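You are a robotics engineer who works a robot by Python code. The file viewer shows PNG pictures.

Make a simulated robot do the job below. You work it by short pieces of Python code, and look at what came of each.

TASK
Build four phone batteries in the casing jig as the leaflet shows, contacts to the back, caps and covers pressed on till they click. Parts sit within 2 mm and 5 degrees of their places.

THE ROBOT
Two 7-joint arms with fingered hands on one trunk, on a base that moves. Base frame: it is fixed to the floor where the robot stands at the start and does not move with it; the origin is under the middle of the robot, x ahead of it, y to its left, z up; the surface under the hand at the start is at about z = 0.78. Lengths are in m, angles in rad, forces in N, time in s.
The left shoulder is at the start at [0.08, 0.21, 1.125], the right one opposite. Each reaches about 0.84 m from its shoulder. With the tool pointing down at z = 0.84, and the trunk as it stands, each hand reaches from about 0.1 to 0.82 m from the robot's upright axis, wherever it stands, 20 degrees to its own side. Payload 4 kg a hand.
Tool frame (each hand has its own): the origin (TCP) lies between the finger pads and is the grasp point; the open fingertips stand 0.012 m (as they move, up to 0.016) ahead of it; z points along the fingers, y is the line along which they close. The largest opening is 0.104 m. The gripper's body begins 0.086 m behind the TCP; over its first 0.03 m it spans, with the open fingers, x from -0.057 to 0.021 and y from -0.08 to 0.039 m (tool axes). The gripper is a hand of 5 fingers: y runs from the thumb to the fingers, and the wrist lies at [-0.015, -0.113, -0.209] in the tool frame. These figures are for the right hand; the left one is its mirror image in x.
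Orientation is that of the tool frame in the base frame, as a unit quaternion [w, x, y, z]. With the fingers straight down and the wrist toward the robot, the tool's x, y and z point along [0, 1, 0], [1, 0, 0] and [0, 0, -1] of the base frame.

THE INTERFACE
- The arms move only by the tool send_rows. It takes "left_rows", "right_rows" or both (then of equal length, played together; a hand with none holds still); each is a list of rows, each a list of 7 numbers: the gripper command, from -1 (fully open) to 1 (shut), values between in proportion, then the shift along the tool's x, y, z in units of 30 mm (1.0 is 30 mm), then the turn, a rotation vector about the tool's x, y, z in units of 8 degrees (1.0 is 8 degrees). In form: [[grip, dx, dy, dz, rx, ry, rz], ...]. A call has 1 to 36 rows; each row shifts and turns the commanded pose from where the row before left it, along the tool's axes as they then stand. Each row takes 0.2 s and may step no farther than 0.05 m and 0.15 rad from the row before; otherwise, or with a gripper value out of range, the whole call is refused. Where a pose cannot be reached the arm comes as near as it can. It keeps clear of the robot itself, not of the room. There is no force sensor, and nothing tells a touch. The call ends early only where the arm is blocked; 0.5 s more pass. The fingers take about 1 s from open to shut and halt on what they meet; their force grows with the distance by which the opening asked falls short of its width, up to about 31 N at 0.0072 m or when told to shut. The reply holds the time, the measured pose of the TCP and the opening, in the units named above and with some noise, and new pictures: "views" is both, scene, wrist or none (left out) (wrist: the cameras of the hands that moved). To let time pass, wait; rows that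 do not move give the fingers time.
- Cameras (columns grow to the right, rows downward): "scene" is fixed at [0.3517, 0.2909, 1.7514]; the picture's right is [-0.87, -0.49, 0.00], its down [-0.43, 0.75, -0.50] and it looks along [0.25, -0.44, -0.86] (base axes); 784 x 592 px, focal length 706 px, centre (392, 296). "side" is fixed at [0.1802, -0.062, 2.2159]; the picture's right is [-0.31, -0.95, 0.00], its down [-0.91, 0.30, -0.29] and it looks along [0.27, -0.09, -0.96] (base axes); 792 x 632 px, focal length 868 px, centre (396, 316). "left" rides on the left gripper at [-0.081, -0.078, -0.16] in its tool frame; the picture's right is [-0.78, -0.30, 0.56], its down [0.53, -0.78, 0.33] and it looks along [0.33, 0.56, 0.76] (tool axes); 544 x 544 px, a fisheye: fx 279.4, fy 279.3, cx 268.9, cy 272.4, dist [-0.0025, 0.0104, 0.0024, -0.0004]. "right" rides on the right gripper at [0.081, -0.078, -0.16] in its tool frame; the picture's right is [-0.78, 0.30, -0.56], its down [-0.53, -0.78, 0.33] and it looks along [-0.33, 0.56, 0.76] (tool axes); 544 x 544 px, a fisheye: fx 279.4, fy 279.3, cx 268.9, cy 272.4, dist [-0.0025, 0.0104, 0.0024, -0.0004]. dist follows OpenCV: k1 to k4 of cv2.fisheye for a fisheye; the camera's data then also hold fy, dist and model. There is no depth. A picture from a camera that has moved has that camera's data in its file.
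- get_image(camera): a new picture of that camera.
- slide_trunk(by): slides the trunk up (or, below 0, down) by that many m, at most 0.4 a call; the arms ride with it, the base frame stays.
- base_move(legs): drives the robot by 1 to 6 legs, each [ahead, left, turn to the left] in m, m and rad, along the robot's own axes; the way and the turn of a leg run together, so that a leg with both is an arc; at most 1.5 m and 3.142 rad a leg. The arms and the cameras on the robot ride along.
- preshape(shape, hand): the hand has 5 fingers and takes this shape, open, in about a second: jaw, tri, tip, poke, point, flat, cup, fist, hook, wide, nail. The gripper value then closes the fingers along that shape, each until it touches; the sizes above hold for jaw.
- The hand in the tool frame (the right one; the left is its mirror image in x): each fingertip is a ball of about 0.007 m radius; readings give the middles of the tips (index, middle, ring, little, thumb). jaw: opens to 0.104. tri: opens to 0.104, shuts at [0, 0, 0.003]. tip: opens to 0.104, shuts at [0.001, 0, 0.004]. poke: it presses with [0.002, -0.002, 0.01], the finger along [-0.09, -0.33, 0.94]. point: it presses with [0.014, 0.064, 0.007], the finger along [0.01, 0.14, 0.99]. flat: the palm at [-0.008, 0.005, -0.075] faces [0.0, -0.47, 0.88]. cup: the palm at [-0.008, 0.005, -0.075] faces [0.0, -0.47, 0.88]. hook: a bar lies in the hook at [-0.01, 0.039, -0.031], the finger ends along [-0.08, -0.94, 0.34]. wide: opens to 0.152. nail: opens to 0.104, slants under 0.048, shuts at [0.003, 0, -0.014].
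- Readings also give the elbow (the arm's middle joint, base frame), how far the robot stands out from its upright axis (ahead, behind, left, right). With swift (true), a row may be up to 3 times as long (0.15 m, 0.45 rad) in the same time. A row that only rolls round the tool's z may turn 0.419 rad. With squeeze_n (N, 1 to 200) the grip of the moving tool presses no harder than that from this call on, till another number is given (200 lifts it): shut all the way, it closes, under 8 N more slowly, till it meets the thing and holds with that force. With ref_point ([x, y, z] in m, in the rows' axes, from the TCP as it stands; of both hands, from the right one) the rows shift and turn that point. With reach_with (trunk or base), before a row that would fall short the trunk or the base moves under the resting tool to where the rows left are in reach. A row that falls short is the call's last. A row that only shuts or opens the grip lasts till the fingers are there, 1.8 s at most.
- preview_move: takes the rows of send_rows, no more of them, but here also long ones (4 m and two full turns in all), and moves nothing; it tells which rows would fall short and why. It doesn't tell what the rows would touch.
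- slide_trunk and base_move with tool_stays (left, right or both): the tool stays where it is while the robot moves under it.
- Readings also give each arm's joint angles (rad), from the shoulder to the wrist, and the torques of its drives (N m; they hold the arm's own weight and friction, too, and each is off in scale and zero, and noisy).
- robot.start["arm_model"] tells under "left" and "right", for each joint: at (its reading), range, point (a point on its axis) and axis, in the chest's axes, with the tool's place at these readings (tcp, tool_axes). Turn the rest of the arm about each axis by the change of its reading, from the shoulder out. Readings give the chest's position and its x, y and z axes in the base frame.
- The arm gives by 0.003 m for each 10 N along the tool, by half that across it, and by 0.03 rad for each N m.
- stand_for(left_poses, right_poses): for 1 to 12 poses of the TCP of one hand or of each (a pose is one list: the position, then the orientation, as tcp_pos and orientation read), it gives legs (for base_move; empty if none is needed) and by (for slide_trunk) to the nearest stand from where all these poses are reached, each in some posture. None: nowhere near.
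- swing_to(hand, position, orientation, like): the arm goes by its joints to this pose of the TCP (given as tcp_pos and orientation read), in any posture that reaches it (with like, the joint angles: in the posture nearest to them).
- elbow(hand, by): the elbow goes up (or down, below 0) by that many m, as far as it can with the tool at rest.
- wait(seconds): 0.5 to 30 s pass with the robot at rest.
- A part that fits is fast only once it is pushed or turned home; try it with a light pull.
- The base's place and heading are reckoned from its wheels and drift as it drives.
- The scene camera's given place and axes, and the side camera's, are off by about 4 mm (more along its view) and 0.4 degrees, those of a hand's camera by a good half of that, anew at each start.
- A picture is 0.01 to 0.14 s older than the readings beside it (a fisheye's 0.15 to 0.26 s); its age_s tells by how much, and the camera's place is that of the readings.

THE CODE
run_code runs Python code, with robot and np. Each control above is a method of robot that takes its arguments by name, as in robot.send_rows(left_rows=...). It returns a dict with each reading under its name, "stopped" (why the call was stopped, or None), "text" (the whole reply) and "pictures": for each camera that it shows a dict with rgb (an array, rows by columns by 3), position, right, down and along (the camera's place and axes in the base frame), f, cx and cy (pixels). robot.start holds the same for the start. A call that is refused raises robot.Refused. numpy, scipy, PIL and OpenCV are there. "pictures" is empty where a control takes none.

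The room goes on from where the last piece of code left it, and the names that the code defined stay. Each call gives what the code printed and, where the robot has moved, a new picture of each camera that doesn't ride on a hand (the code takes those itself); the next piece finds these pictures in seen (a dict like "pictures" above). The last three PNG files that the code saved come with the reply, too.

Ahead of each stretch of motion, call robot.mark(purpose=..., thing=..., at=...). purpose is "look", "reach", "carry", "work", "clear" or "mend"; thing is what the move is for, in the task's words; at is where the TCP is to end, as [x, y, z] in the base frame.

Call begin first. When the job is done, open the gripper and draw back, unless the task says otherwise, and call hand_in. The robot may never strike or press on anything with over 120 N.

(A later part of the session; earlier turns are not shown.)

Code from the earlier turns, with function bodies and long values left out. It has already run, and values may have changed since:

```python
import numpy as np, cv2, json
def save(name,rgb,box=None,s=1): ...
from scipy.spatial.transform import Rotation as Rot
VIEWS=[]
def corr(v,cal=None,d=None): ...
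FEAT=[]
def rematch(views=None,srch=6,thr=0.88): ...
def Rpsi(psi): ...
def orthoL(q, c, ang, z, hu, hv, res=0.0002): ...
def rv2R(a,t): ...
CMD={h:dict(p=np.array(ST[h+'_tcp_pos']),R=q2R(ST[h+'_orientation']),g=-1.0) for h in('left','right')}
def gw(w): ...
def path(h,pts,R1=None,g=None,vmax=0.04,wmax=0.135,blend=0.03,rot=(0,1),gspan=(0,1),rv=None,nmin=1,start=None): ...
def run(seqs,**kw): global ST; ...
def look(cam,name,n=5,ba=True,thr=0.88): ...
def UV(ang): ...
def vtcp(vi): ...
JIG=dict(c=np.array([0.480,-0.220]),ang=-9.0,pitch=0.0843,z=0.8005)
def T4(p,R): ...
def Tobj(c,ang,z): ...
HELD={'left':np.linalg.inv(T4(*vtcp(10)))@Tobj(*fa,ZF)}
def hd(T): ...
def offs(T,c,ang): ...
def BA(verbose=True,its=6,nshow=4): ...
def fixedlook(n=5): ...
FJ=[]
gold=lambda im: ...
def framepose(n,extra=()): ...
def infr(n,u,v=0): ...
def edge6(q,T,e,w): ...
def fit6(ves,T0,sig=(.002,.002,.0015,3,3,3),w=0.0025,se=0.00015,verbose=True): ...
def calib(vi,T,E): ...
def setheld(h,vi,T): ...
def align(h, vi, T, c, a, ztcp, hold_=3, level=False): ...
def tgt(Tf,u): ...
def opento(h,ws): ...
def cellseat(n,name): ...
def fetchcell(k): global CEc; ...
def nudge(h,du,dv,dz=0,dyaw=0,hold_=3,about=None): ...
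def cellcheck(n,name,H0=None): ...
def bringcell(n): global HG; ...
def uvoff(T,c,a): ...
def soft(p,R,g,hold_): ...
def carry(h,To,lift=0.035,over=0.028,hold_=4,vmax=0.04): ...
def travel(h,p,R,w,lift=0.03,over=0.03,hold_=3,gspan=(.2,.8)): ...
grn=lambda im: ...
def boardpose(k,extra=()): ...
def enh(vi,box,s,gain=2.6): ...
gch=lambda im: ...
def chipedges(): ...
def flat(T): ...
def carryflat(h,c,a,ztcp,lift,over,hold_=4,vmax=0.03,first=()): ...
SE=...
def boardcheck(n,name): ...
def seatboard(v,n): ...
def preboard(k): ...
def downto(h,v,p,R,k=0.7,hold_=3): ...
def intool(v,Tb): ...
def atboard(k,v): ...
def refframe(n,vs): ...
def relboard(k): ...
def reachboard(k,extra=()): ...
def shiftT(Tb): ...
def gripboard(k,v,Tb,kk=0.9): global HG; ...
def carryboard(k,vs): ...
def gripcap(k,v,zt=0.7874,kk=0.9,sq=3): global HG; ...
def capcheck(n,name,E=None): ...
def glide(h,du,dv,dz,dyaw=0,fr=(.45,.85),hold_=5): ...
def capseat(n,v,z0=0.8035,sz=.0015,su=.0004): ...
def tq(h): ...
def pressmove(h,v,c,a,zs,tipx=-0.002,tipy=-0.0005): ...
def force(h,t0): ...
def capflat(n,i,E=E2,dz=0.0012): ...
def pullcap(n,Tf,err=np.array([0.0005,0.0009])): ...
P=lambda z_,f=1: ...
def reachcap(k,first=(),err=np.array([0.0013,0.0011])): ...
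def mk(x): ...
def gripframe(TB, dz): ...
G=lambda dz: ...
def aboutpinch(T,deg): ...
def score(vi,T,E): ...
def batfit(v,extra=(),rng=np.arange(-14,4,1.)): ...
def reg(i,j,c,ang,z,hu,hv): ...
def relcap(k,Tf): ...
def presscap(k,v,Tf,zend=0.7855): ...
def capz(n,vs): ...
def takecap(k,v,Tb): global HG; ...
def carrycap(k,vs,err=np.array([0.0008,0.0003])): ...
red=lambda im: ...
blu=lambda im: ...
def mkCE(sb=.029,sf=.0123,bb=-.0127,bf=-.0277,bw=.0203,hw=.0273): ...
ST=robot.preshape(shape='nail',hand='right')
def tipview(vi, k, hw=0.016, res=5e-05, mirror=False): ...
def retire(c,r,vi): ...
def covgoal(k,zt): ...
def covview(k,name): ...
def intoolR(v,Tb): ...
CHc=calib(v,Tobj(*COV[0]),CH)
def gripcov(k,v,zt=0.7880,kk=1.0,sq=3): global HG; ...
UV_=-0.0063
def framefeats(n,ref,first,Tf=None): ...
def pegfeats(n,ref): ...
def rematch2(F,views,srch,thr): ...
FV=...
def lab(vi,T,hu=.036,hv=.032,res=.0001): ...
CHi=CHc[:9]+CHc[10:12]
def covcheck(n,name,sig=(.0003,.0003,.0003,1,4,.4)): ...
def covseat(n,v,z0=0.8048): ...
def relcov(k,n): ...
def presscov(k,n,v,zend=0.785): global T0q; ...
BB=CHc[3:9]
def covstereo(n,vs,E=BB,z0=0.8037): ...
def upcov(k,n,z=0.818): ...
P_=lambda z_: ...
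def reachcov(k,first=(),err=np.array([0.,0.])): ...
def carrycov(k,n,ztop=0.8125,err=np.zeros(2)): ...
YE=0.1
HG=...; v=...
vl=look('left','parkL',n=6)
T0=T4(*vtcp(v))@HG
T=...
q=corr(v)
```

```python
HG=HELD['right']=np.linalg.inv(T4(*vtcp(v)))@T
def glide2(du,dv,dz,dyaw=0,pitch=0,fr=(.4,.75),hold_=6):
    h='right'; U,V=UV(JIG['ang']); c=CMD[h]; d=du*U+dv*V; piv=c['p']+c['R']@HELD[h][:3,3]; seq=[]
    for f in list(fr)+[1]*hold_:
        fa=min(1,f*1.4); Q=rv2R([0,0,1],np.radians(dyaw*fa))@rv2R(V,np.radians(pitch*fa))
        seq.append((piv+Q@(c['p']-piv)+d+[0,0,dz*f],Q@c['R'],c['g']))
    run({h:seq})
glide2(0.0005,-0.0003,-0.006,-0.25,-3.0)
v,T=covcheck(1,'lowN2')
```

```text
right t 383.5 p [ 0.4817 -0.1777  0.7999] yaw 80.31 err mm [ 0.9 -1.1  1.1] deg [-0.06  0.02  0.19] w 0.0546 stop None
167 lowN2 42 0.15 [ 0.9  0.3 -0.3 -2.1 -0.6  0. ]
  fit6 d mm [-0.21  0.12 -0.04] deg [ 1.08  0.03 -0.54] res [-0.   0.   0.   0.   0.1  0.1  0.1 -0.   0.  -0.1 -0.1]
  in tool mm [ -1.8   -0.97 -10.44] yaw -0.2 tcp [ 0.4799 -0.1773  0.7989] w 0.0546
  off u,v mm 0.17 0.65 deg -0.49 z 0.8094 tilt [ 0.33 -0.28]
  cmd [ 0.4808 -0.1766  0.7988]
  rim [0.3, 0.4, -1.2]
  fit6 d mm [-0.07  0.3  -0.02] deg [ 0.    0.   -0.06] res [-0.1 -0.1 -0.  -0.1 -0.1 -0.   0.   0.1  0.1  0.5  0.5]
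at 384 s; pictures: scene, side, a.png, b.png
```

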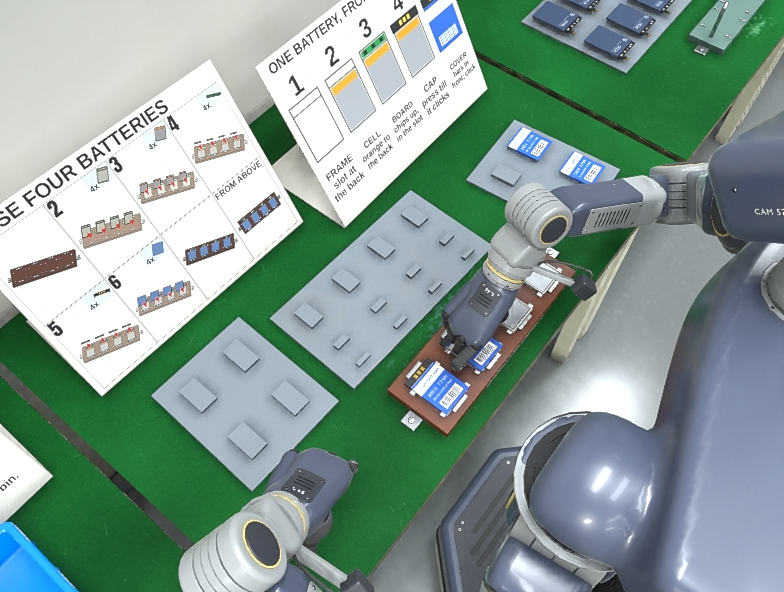

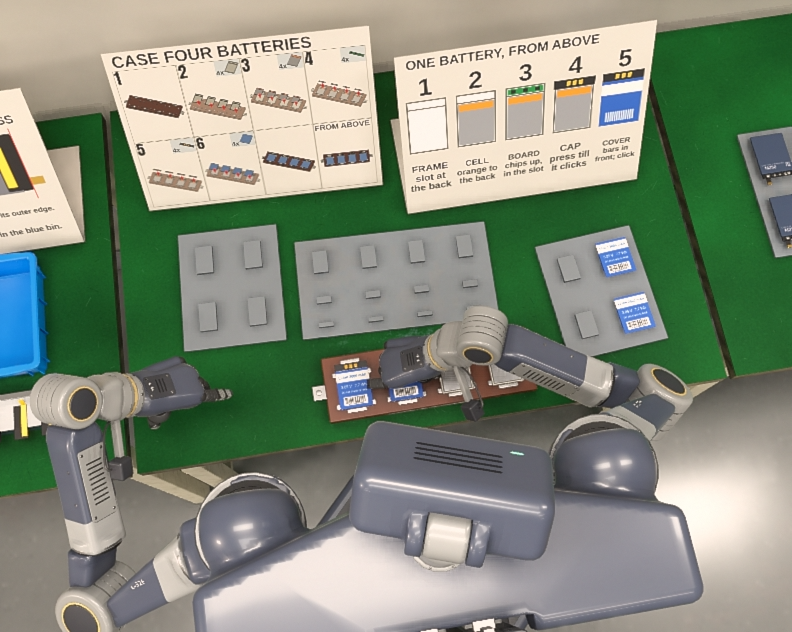

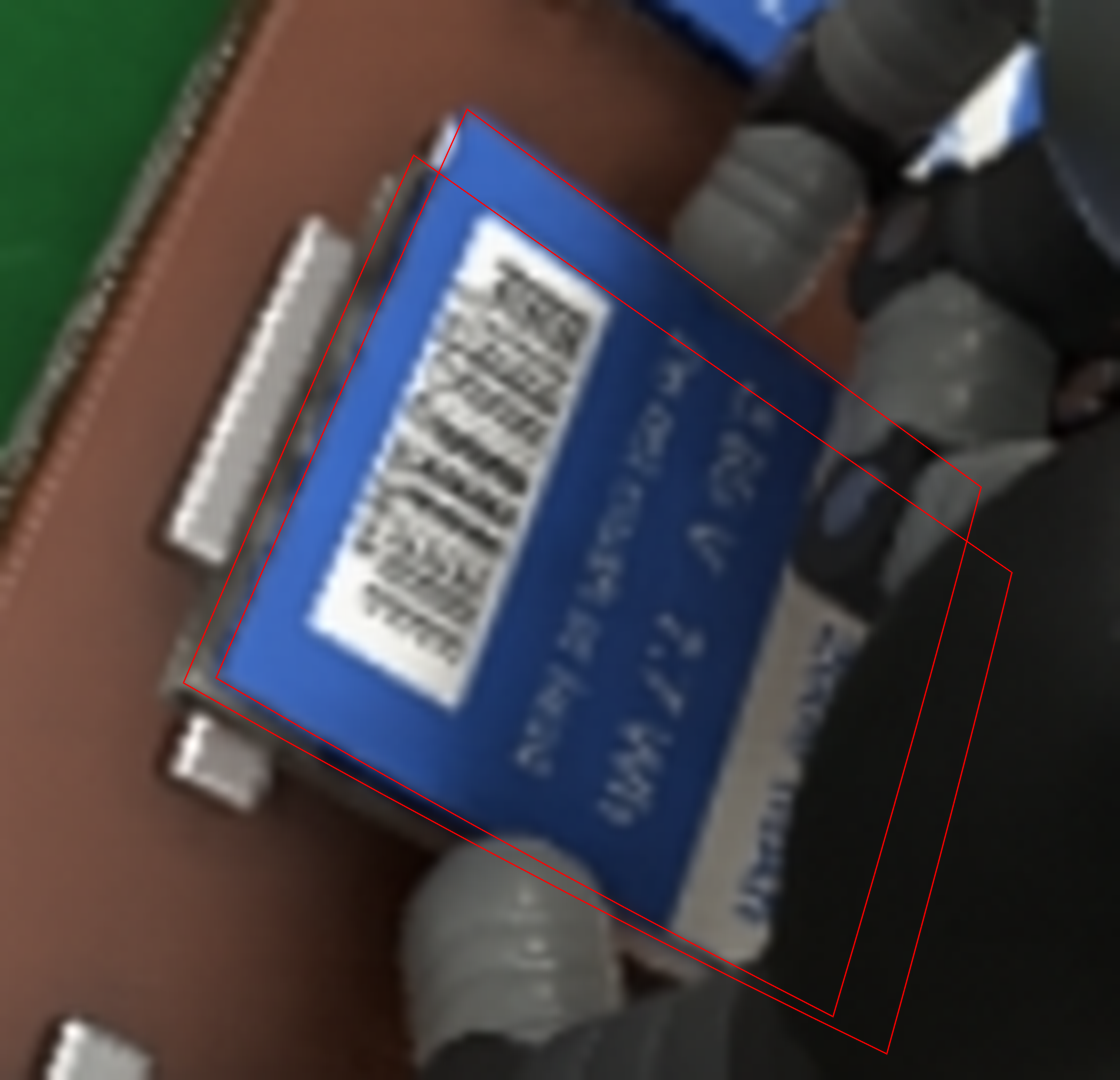

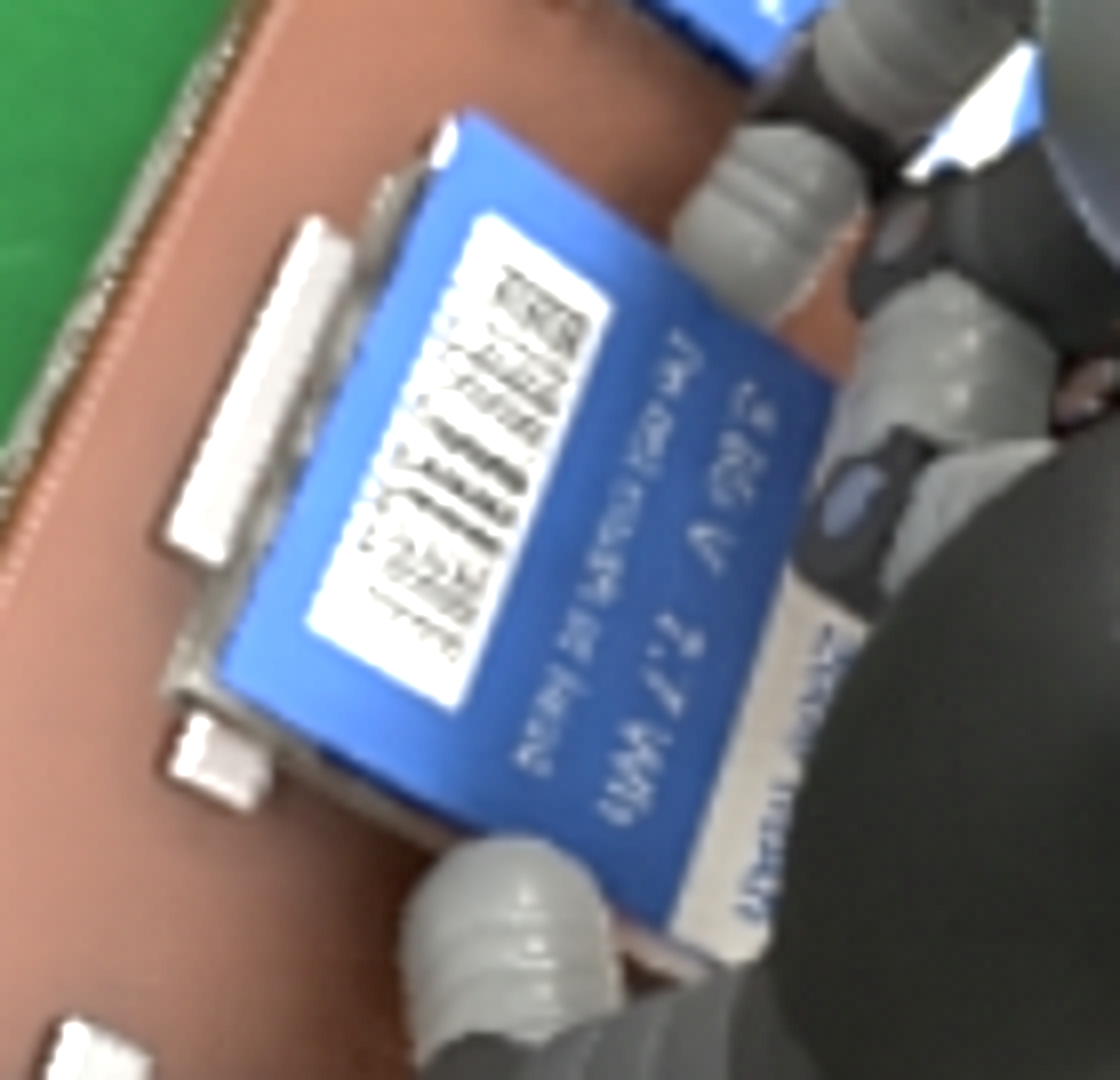

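```python
HG=HELD['right']=np.linalg.inv(T4(*vtcp(v)))@T
glide2(-0.0002,-0.0003,-0.0036,0.3,0,fr=(.35,.68),hold_=5)
v,T=covcheck(1,'inN2',sig=(.0005,.0005,.0006,2,4,.5))
```

```text
right t 387.7 p [ 0.4801 -0.1762  0.7962] yaw 80.70 err mm [-0.5  0.7  1. ] deg [-0.13  0.14  0.28] w 0.0537 stop None
168 inN2 40 0.11 [-0.2  1.3  0.4 -0.9  1.1 -0.2]
  fit6 d mm [-0.19 -0.06  0.56] deg [-0.13 -0.75  0.62] res [ 0.   0.1 -0.1  0.   0.1  0.1  0.   0.  -0.  -0.1 -0.2]
  in tool mm [ -1.65  -1.03 -11.01] yaw 0.41 tcp [ 0.4799 -0.1773  0.7956] w 0.0537
  off u,v mm 0.03 0.64 deg 0.43 z 0.8067 tilt [-0.31  0.04]
  cmd [ 0.4806 -0.1768  0.7952]
  rim [1.15, 1.15, 1.15]
  fit6 d mm [-0.04  0.28 -0.02] deg [ 0.    0.   -0.11] res [-0.1 -0.1 -0.1 -0.  -0.2  0.1  0.  -0.  -0.   0.4  0.4]
at 388 s; pictures: scene, side, a.png, b.png
```

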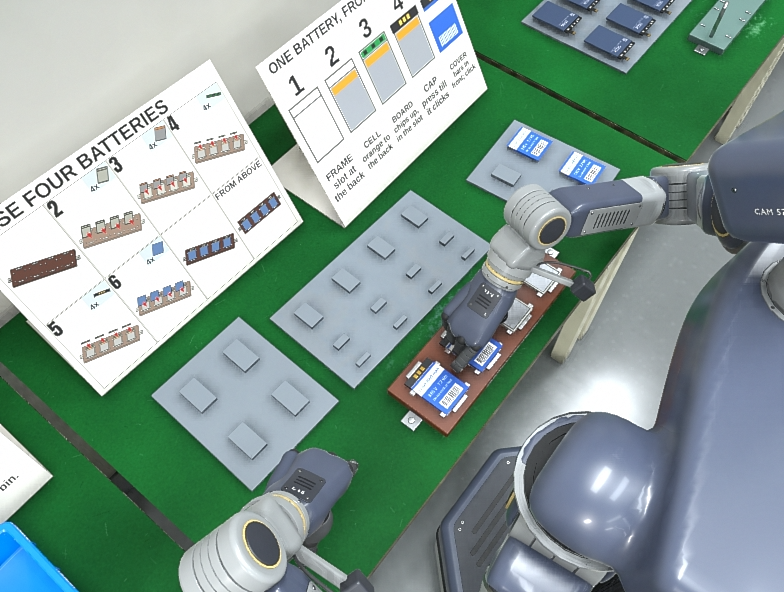

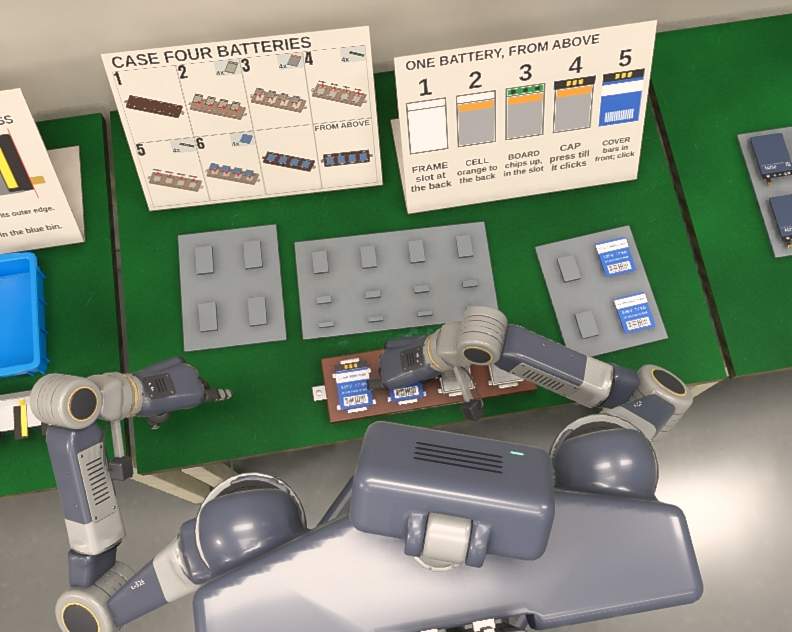

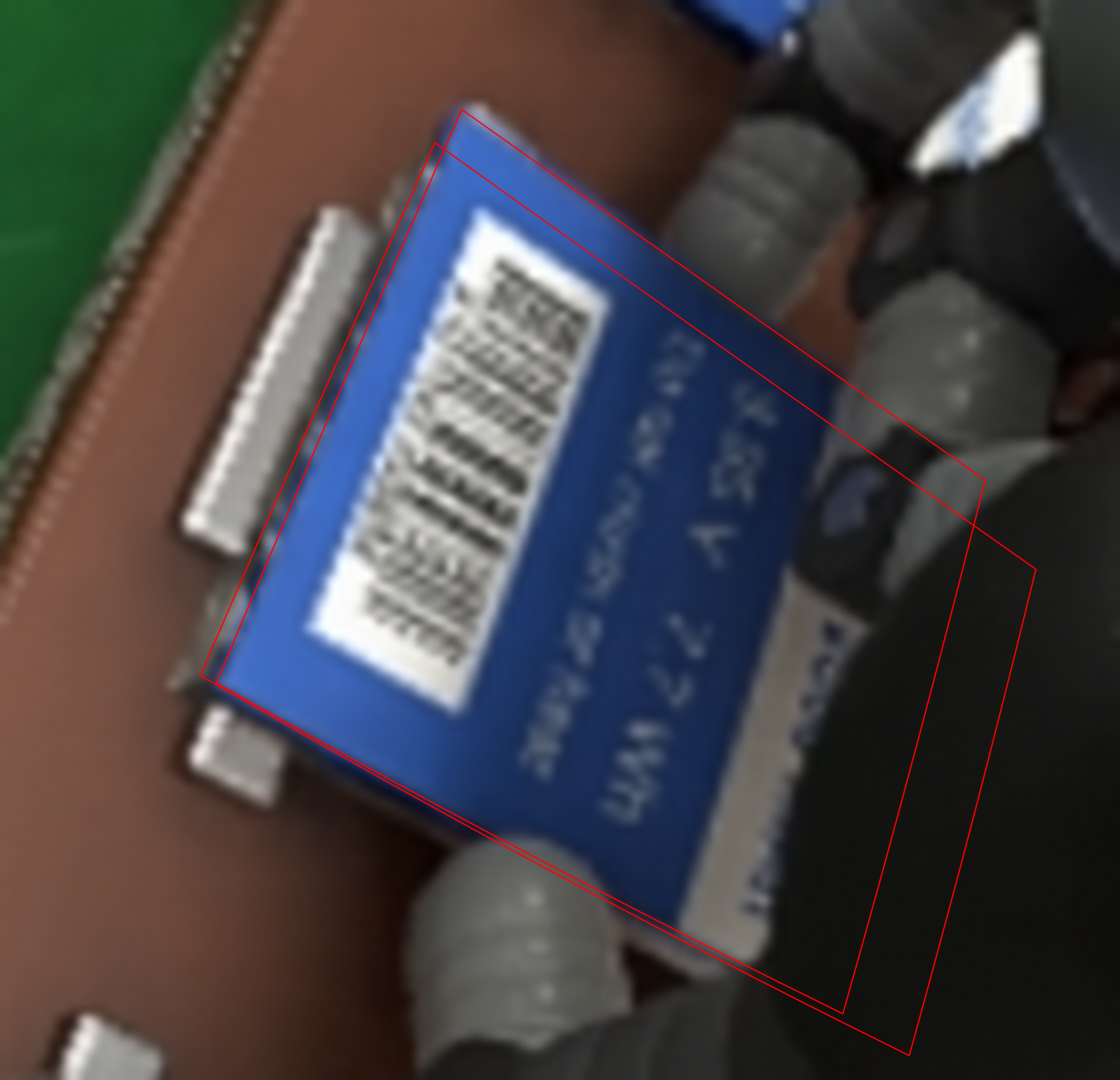

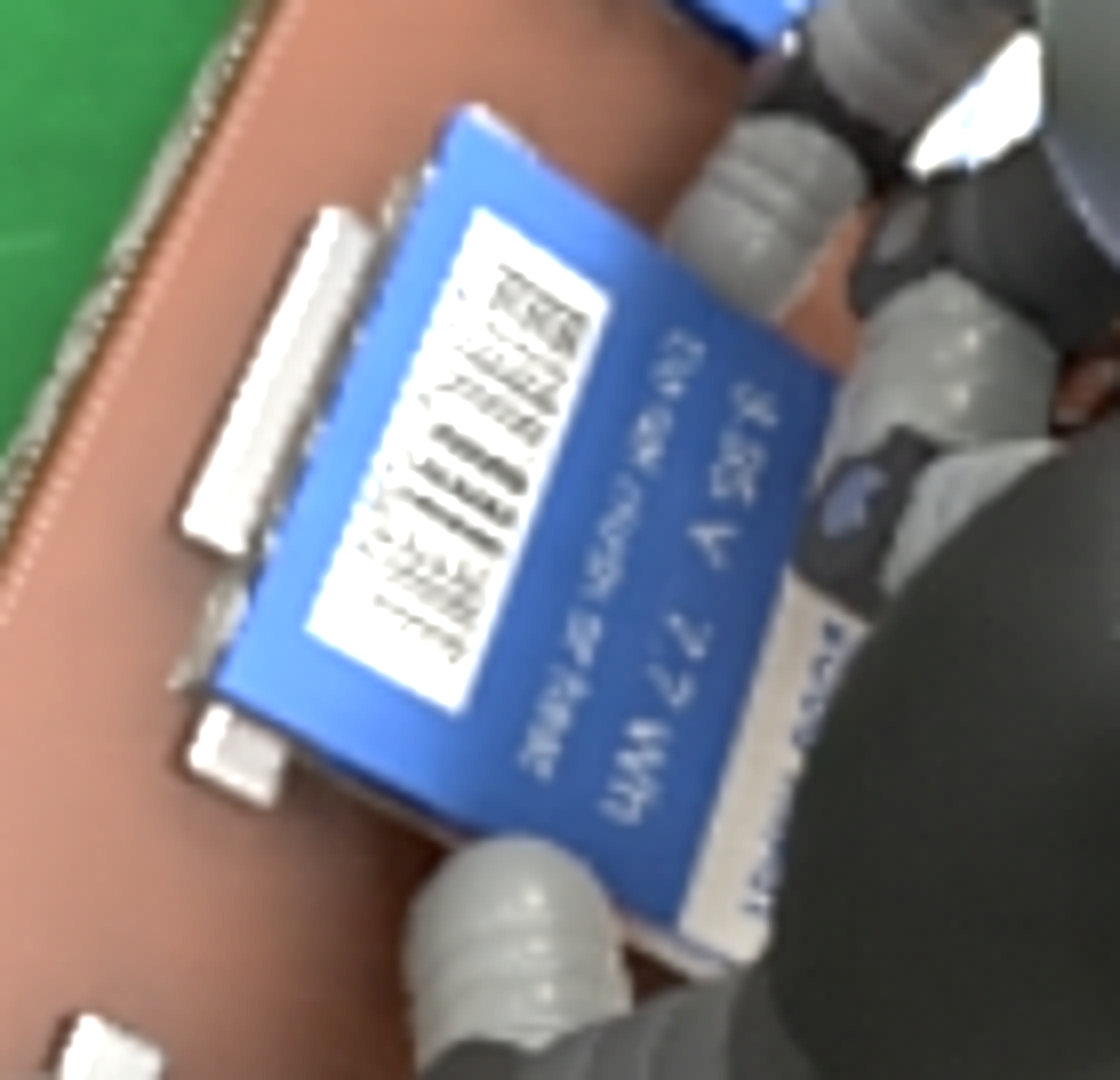

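```python
vs_=fixedlook(8); rematch(vs_,4,0.85); BA(0,its=3)
for i,j in ((155,vs_[0]),(156,vs_[1])):
    Tf=fit6([(i,SE)],Tobj(*FJ[1]),sig=(.001,.001,.00005,.01,.01,.1),verbose=False); offs(Tf,*FJ[1][:2])
    T_=fit6([(j,BB)],T,sig=(.002,.002,.00005,.01,.01,.1),verbose=False); offs(T_,*infr(1,UV_)[:2])
T_=fit6([(v,CHi+[CHc[12]]),(vs_[0],BB),(vs_[1],BB)],T,sig=(.002,.002,.002,2,2,1),se=0.0001); offs(T_,*infr(1,UV_)[:2]); print(ST['right_fingertips'][0],ST['right_fingertips'][4])
im=[orthoL(corr(i),*FJ[1][:2],0.8029,0.05,0.04,0.0001) for i in (165,v)]; im=[(255*np.clip(x/255*1.8,0,1)**.8).astype(np.uint8) for x in im]
for x in im: cv2.rectangle(x,(400-258,500-383),(400+258,500+383),(255,0,0),1)
save('a.png',np.hstack(im))
```

```text
off u,v mm 0.56 0.29 deg -0.01 z 0.8029 tilt [-0.  0.]
  off u,v mm -0.1 0.18 deg 0.44 z 0.8067 tilt [-0.31  0.04]
  off u,v mm 0.72 0.09 deg -0.01 z 0.8029 tilt [-0. -0.]
  off u,v mm 0.19 1.02 deg 0.43 z 0.8067 tilt [-0.31  0.04]
  fit6 d mm [-0.17 -0.19  0.29] deg [-0.04  0.22  0.07] res [ 0.   0.  -0.1  0.   0.1  0.1  0.1 -0.  -0.  -0.1 -0.1  0.   0.2 -0.1  0.1 -0.2 -0.1 -0.1  0.3 -0.2  0.7  0.2  0.7  0.6]
  off u,v mm -0.14 0.45 deg 0.5 z 0.807 tilt [-0.09  0.05]
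[0.0007, 0.0322, -0.01] [0.0, -0.0361, -0.0109]
at 392 s; pictures: a.png
```

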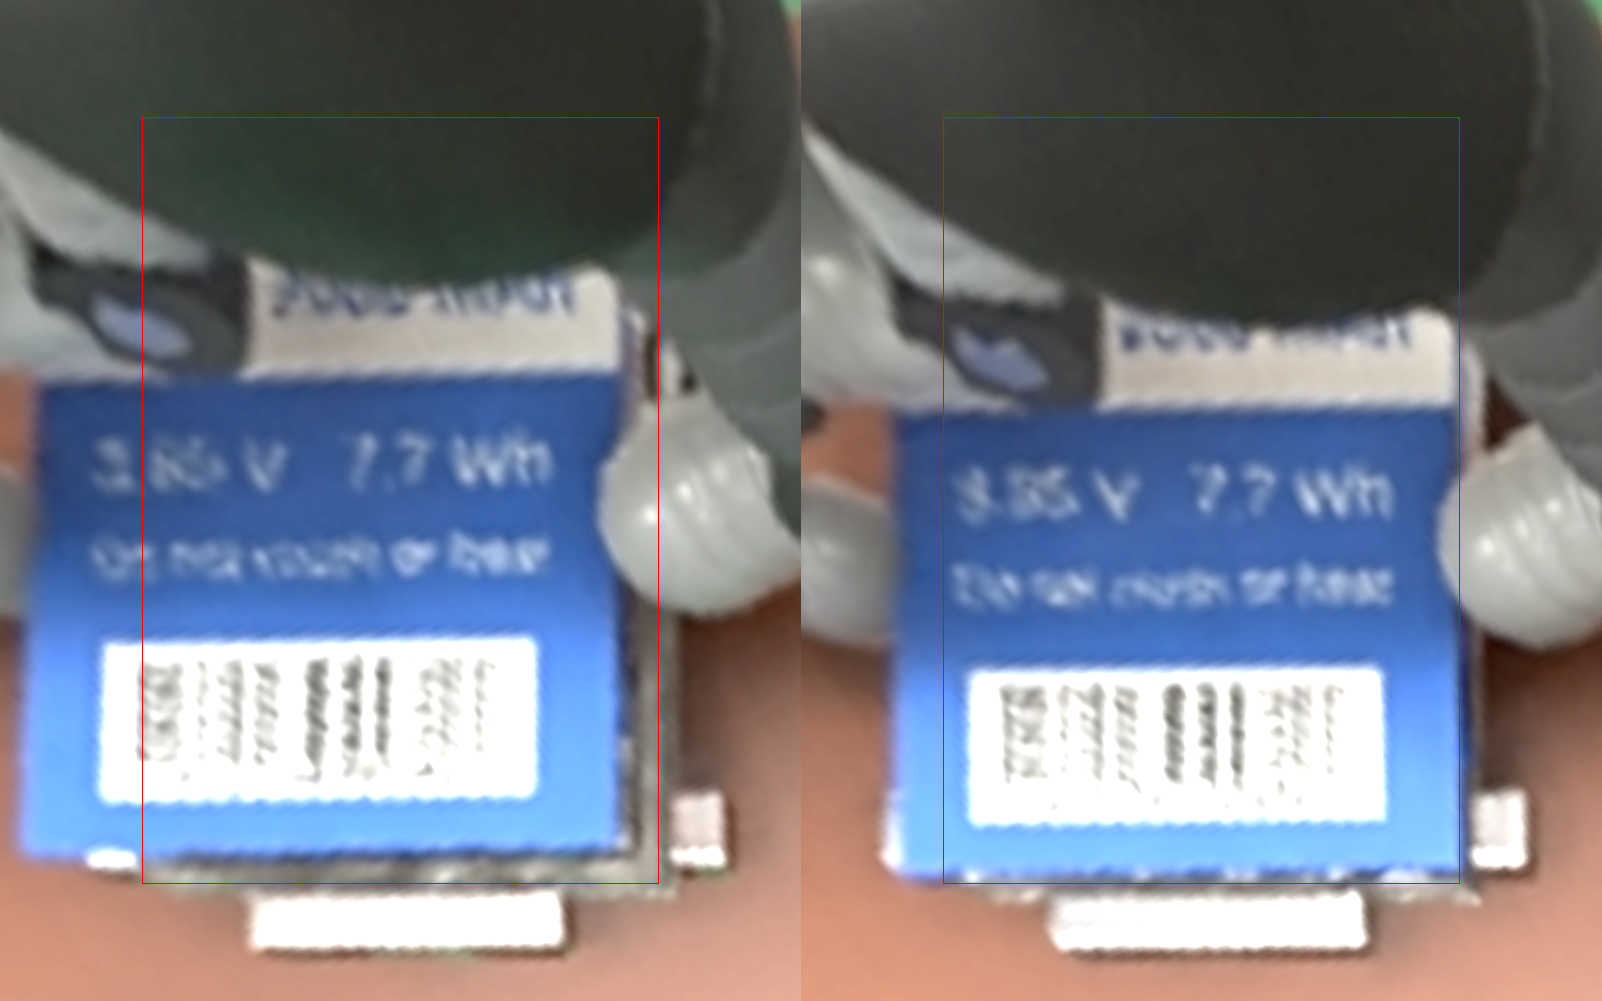

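```python
HG=HELD['right']=np.linalg.inv(T4(*vtcp(v)))@T_
glide2(0.0,-0.0008,-0.0002,-0.4,0,fr=(),hold_=5)
v,T=covcheck(1,'inN2b',sig=(.0005,.0005,.0006,2,4,.5))
```

```text
right t 395.2 p [ 0.4803 -0.1773  0.795 ] yaw 80.28 err mm [-0.1  0.3 -0. ] deg [-0.09  0.17  0.26] w 0.0538 stop None
171 inN2b 38 0.11 [-1.5  0.8  1.3 -0.8  0.5 -1.1]
  fit6 d mm [0.43 0.45 0.59] deg [-0.26  0.25 -0.22] res [-0.  -0.   0.  -0.   0.1  0.   0.1 -0.   0.  -0.  -0.1]
  in tool mm [ -1.94  -0.77 -11.93] yaw 0.26 tcp [ 0.4796 -0.1787  0.7952] w 0.0538
  off u,v mm 0.25 -0.5 deg -0.21 z 0.8072 tilt [0.27 0.27]
  cmd [ 0.4804 -0.1776  0.795 ]
  rim [-0.2, -0.1, -0.35]
  fit6 d mm [-0.01  0.25 -0.02] deg [ 0.    0.   -0.25] res [-0.1 -0.  -0.2 -0.  -0.5 -0.1  0.1  0.1  0.1  0.5  0.3]
at 396 s; pictures: scene, side, a.png, b.png
```

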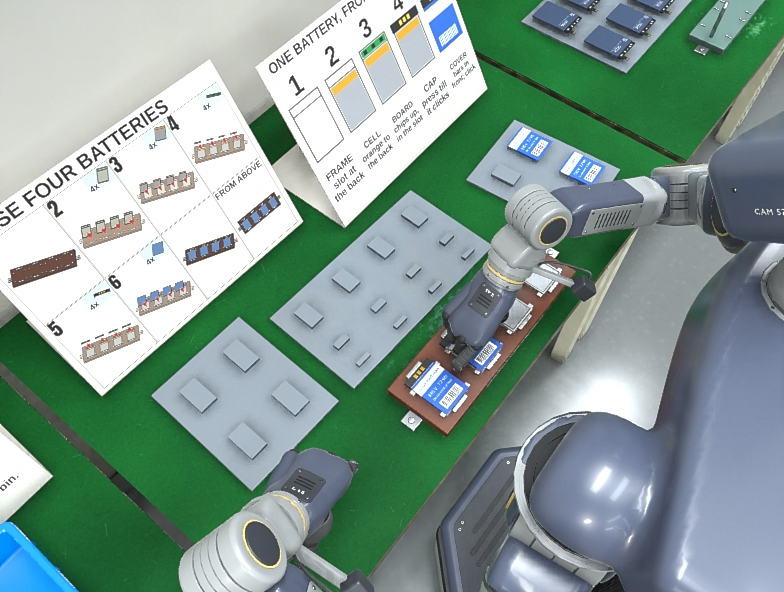

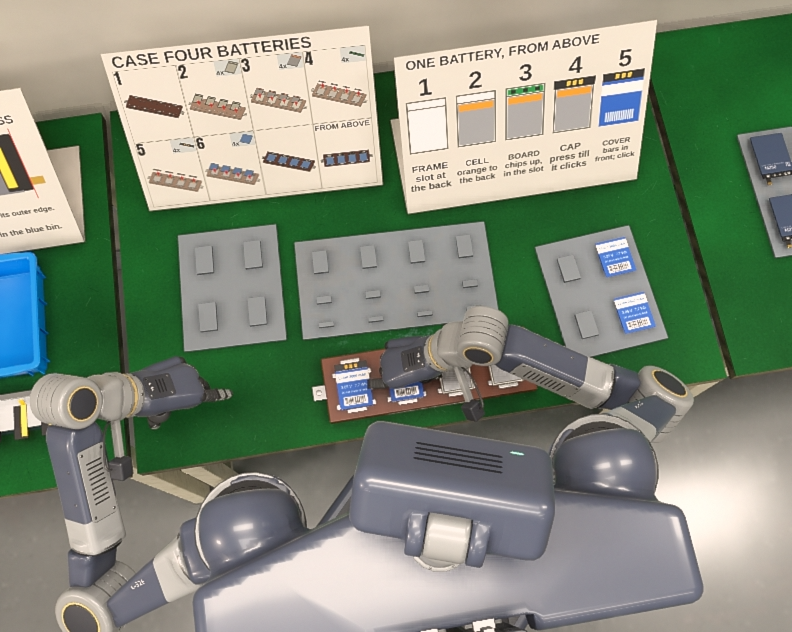

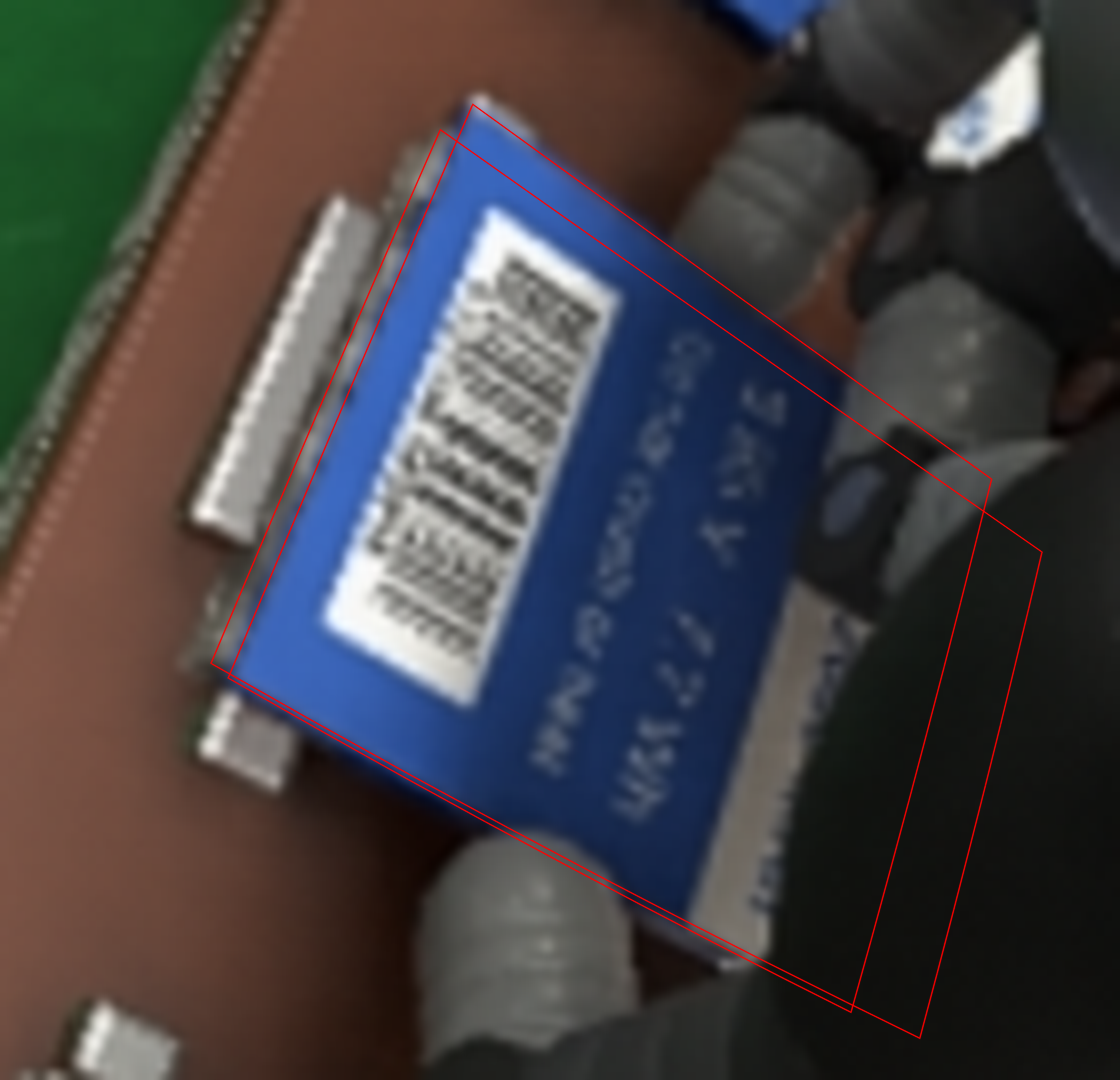

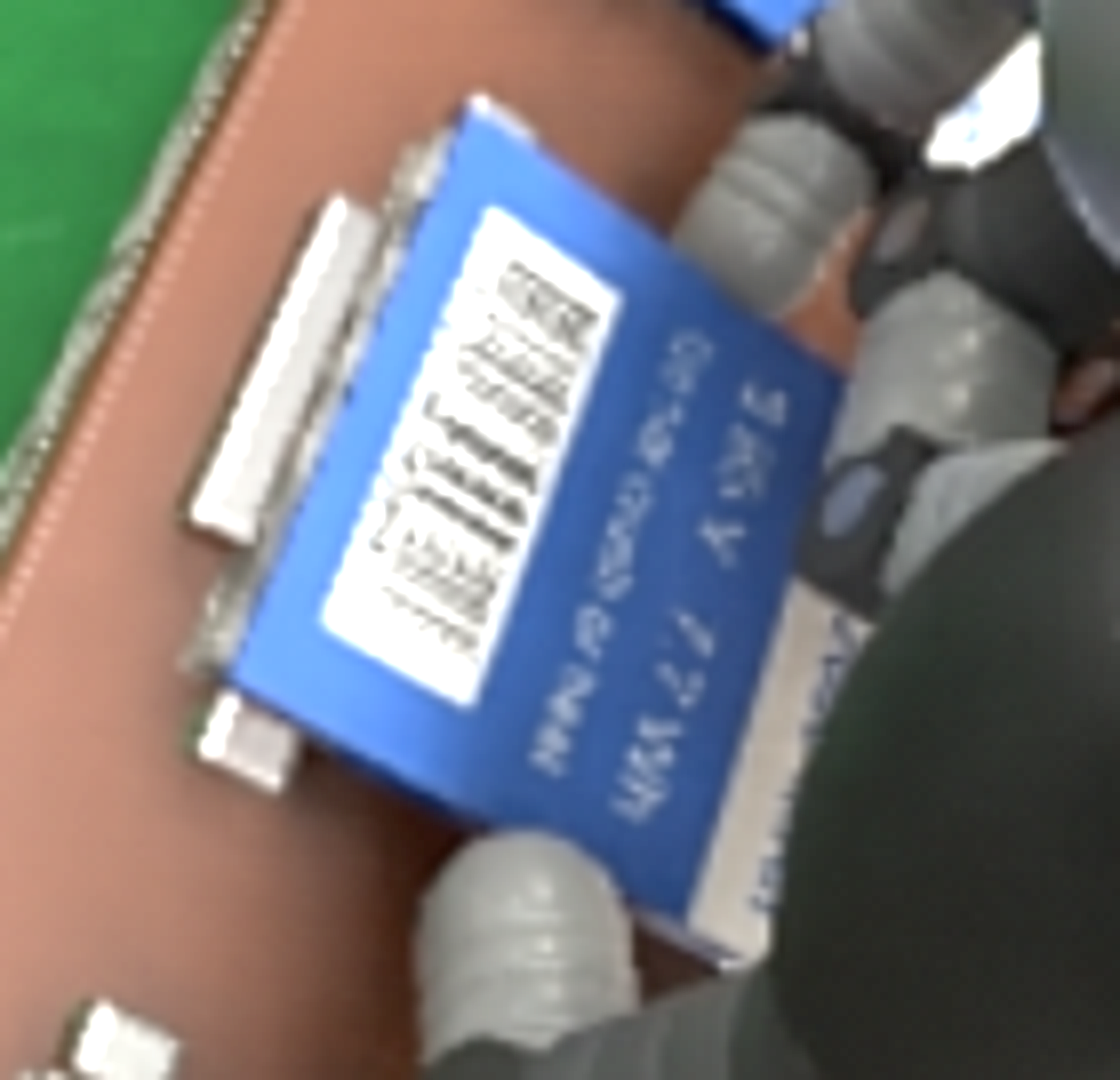

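```python
def relcov(k,n,v):
    c=CMD['right']; p=c['p'].copy(); R=c['R']; g=gw(0.0595); U,V=UV(JIG['ang']); c_,a_,_=infr(n,UV_)
    d=np.r_[c_,0]+0.002*U+0.0005*V-vtcp(v)[0]; d[2]=0; R1=Rpsi(a_+90)
    robot.mark(purpose='clear',thing='cover %d'%(k+1),at=[float(p[0]),float(p[1]),0.81])
    Z=lambda z_,f=0:np.r_[(p+d*f)[:2],z_]; z0=p[2]; w=Rot.from_matrix(R1@R.T).as_rotvec(); Rf=lambda f:Rot.from_rotvec(w*f).as_matrix()@R
    run({'right':[(Z(z0+.0006),R,g),(Z(z0+.0022),R,g),(Z(z0+.0042),R,g),(Z(z0+.0068),R,g),(Z(0.8055),R,g),(Z(0.809),Rf(.2),g),(Z(0.811,.3),Rf(.5),gw(.055)),(Z(0.811,.7),Rf(.8),gw(.045)),(Z(0.808,1),R1,gw(.035)),(Z(0.805,1),R1,gw(.03))]+[(Z(0.8025,1),R1,gw(.03))]*4},squeeze_n=200)
    v=look('right','relCov%d'%(k+1)); T,Tf=covseat(n,v); return v,T,Tf
v,T,Tf=relcov(1,1,v)
vl=look('left','parkL',n=6); vs_=fixedlook(8); rematch(vs_,4,0.85); BA(0,its=3); PRE=(v,vl,*vs_); covstereo(1,PRE,z0=T[2,3]);
```

```text
right t 399.4 p [ 0.4833 -0.1788  0.8029] yaw 80.75 err mm [-0.3 -0.9  0.4] deg [ 0.03 -0.09  0.11] w 0.0305 stop None
172 relCov2 46 0.12 [-1.4 -0.5  1.7 -1.3  0.5 -0.6]
  fit6 d mm [0.28 0.13 0.04] deg [-0.23  0.09 -0.16] res [-0.1  0.   0.   0.1  0.  -0.  -0.   0.  -0.  -0.1 -0. ]
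  off u,v mm 0.28 0.13 deg -0.16 z 0.8048 tilt [0.13 0.22]
  fit6 d mm [0.62 0.6  0.  ] deg [ 0.   -0.   -0.09] res [ 0.1  0.1  0.  -0.   0.1 -0.   0.  -0.1 -0.1 -0.2  0.1]
  off u,v mm 0.62 0.6 deg -0.09 z 0.804 tilt [-0. -0.]
  tcp [ 0.4821 -0.18    0.8023] cmd [ 0.4835 -0.1779  0.8025] w 0.0305 [0.0018, 0.0217, -0.0142] [0.0027, -0.023, -0.0151]
173 parkL 132 0.09 [ 1.2  2.2  1.9 -0.3 -0.5 -0. ]
  fit6 d mm [0.26 0.09 0.14] deg [-0.   -0.   -0.05] res [-0.   0.   0.  -0.  -0.1  0.1  0.9 -0.5  0.6 -0.3  0.8 -0.7  0.1 -0.3  0.1 -0.1  0.3 -0.1  0.2 -0.3  0.5 -0.2 -0.1 -0.1]
  off u,v mm 0.26 0.09 deg -0.05 z 0.805 tilt [-0.  0.]
at 406 s; pictures: scene, side, a.png, b.png
```

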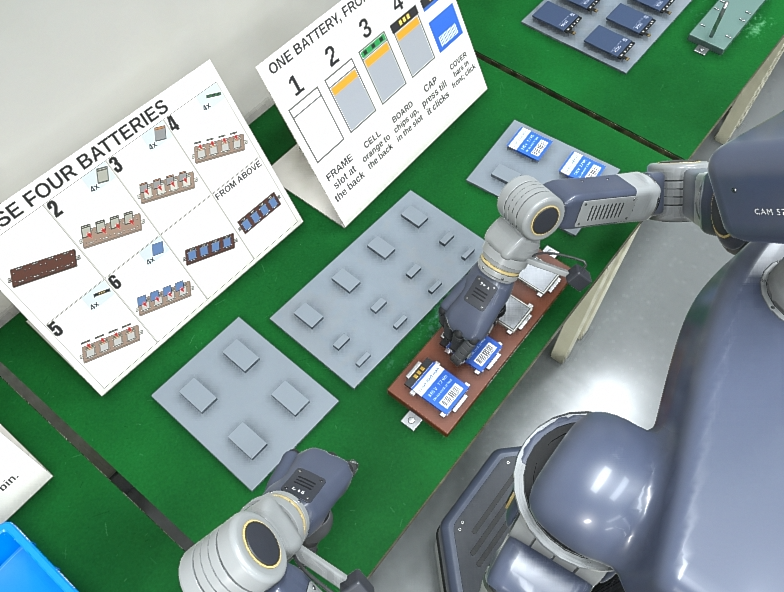

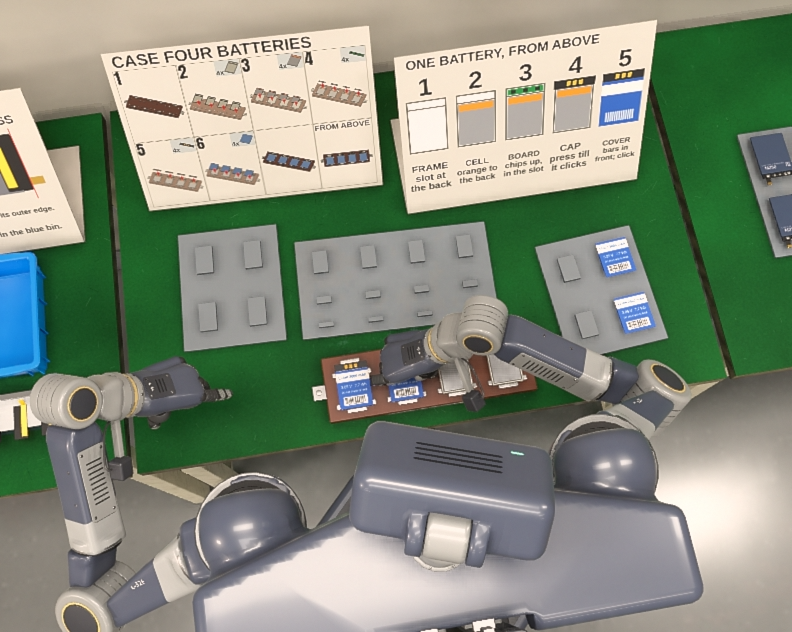

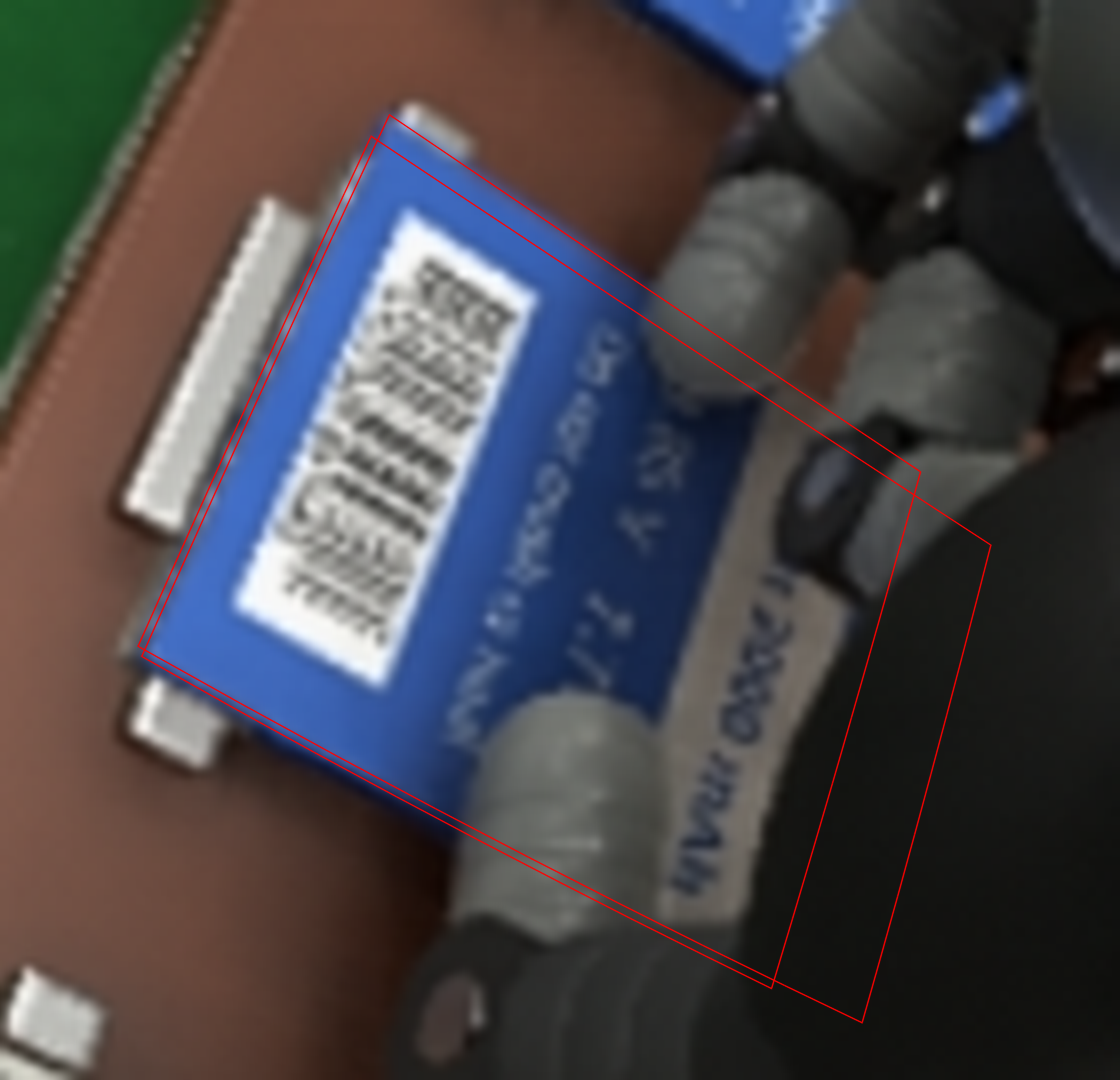

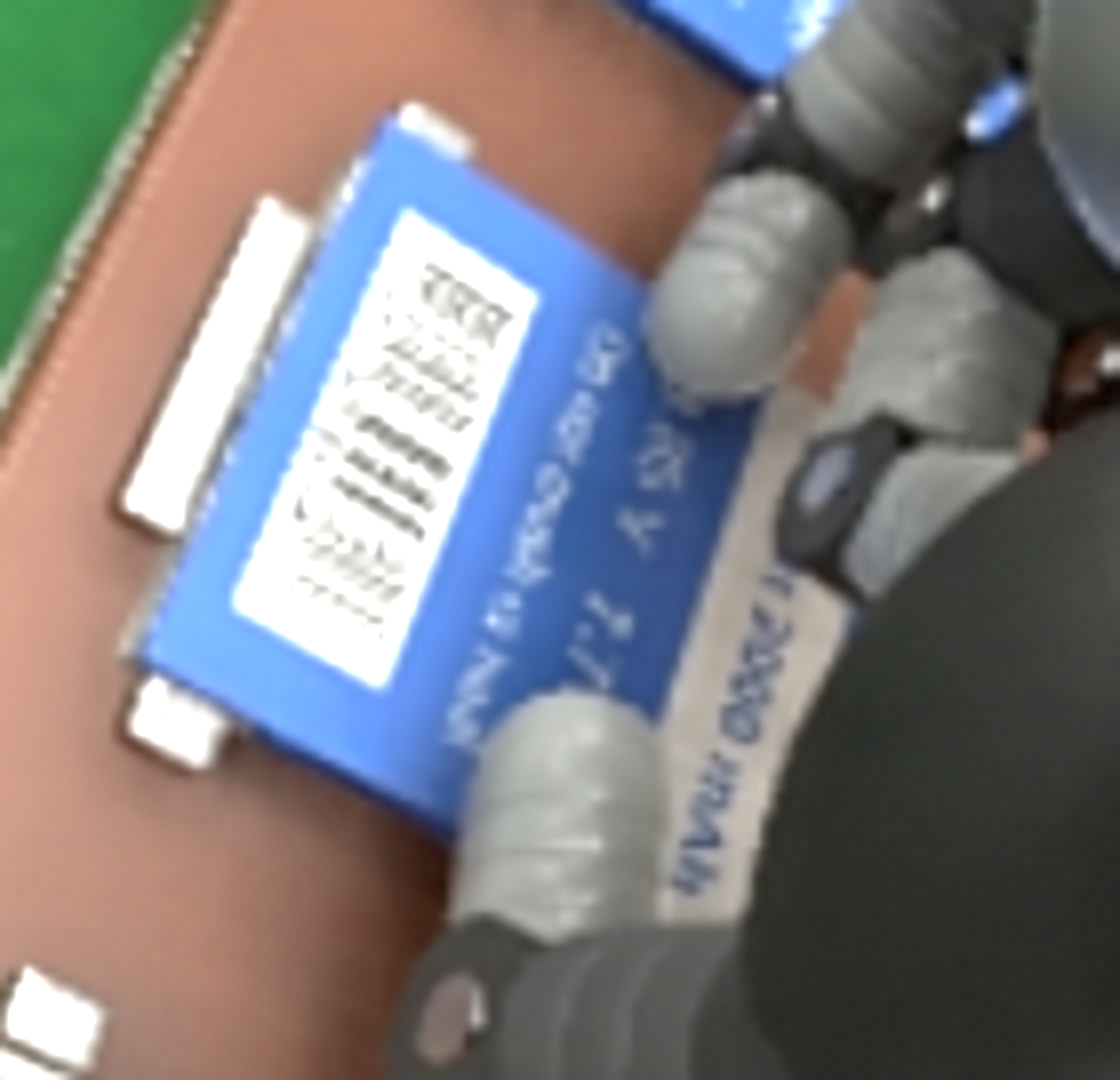

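```python
v,T,Tf=presscov(1,1,v,zend=0.7845)
```

```text
right t 409.1 p [ 0.4839 -0.1744  0.7924] yaw 80.68 err mm [-0.2  2.4  7.9] deg [ 0.48 -0.15  0.05] w 0.0252 stop None
176 prsCov2 38 0.1 [-0.7  0.8 -0.5 -0.8  0.1 -0.8]
  fit6 d mm [ 0.18  0.31 -0.72] deg [-0.39  0.09  0.32] res [-0.1  0.1 -0.   0.1  0.   0.   0.   0.   0.  -0.1 -0. ]
  off u,v mm 0.18 0.31 deg 0.32 z 0.8033 tilt [0.15 0.37]
  fit6 d mm [-0.1  -0.11 -0.  ] deg [-0.    0.    0.52] res [-0.3 -0.1 -0.   0.1  0.   0.1 -0.   0.3  0.   0.  -0.2]
  off u,v mm -0.1 -0.11 deg 0.52 z 0.804 tilt [0. 0.]
  tcp [ 0.4832 -0.1751  0.7925] cmd [ 0.4842 -0.1768  0.7845] w 0.0252 [0.0037, 0.0168, -0.0171] [0.0018, -0.0164, -0.0177]
  F [ -2.1  -0.6 -20.8] Fz only -21.4 res [-0.24 -0.02  0.15  0.01 -0.14 -0.22 -0.13]
at 410 s; pictures: scene, side, a.png, b.png
```

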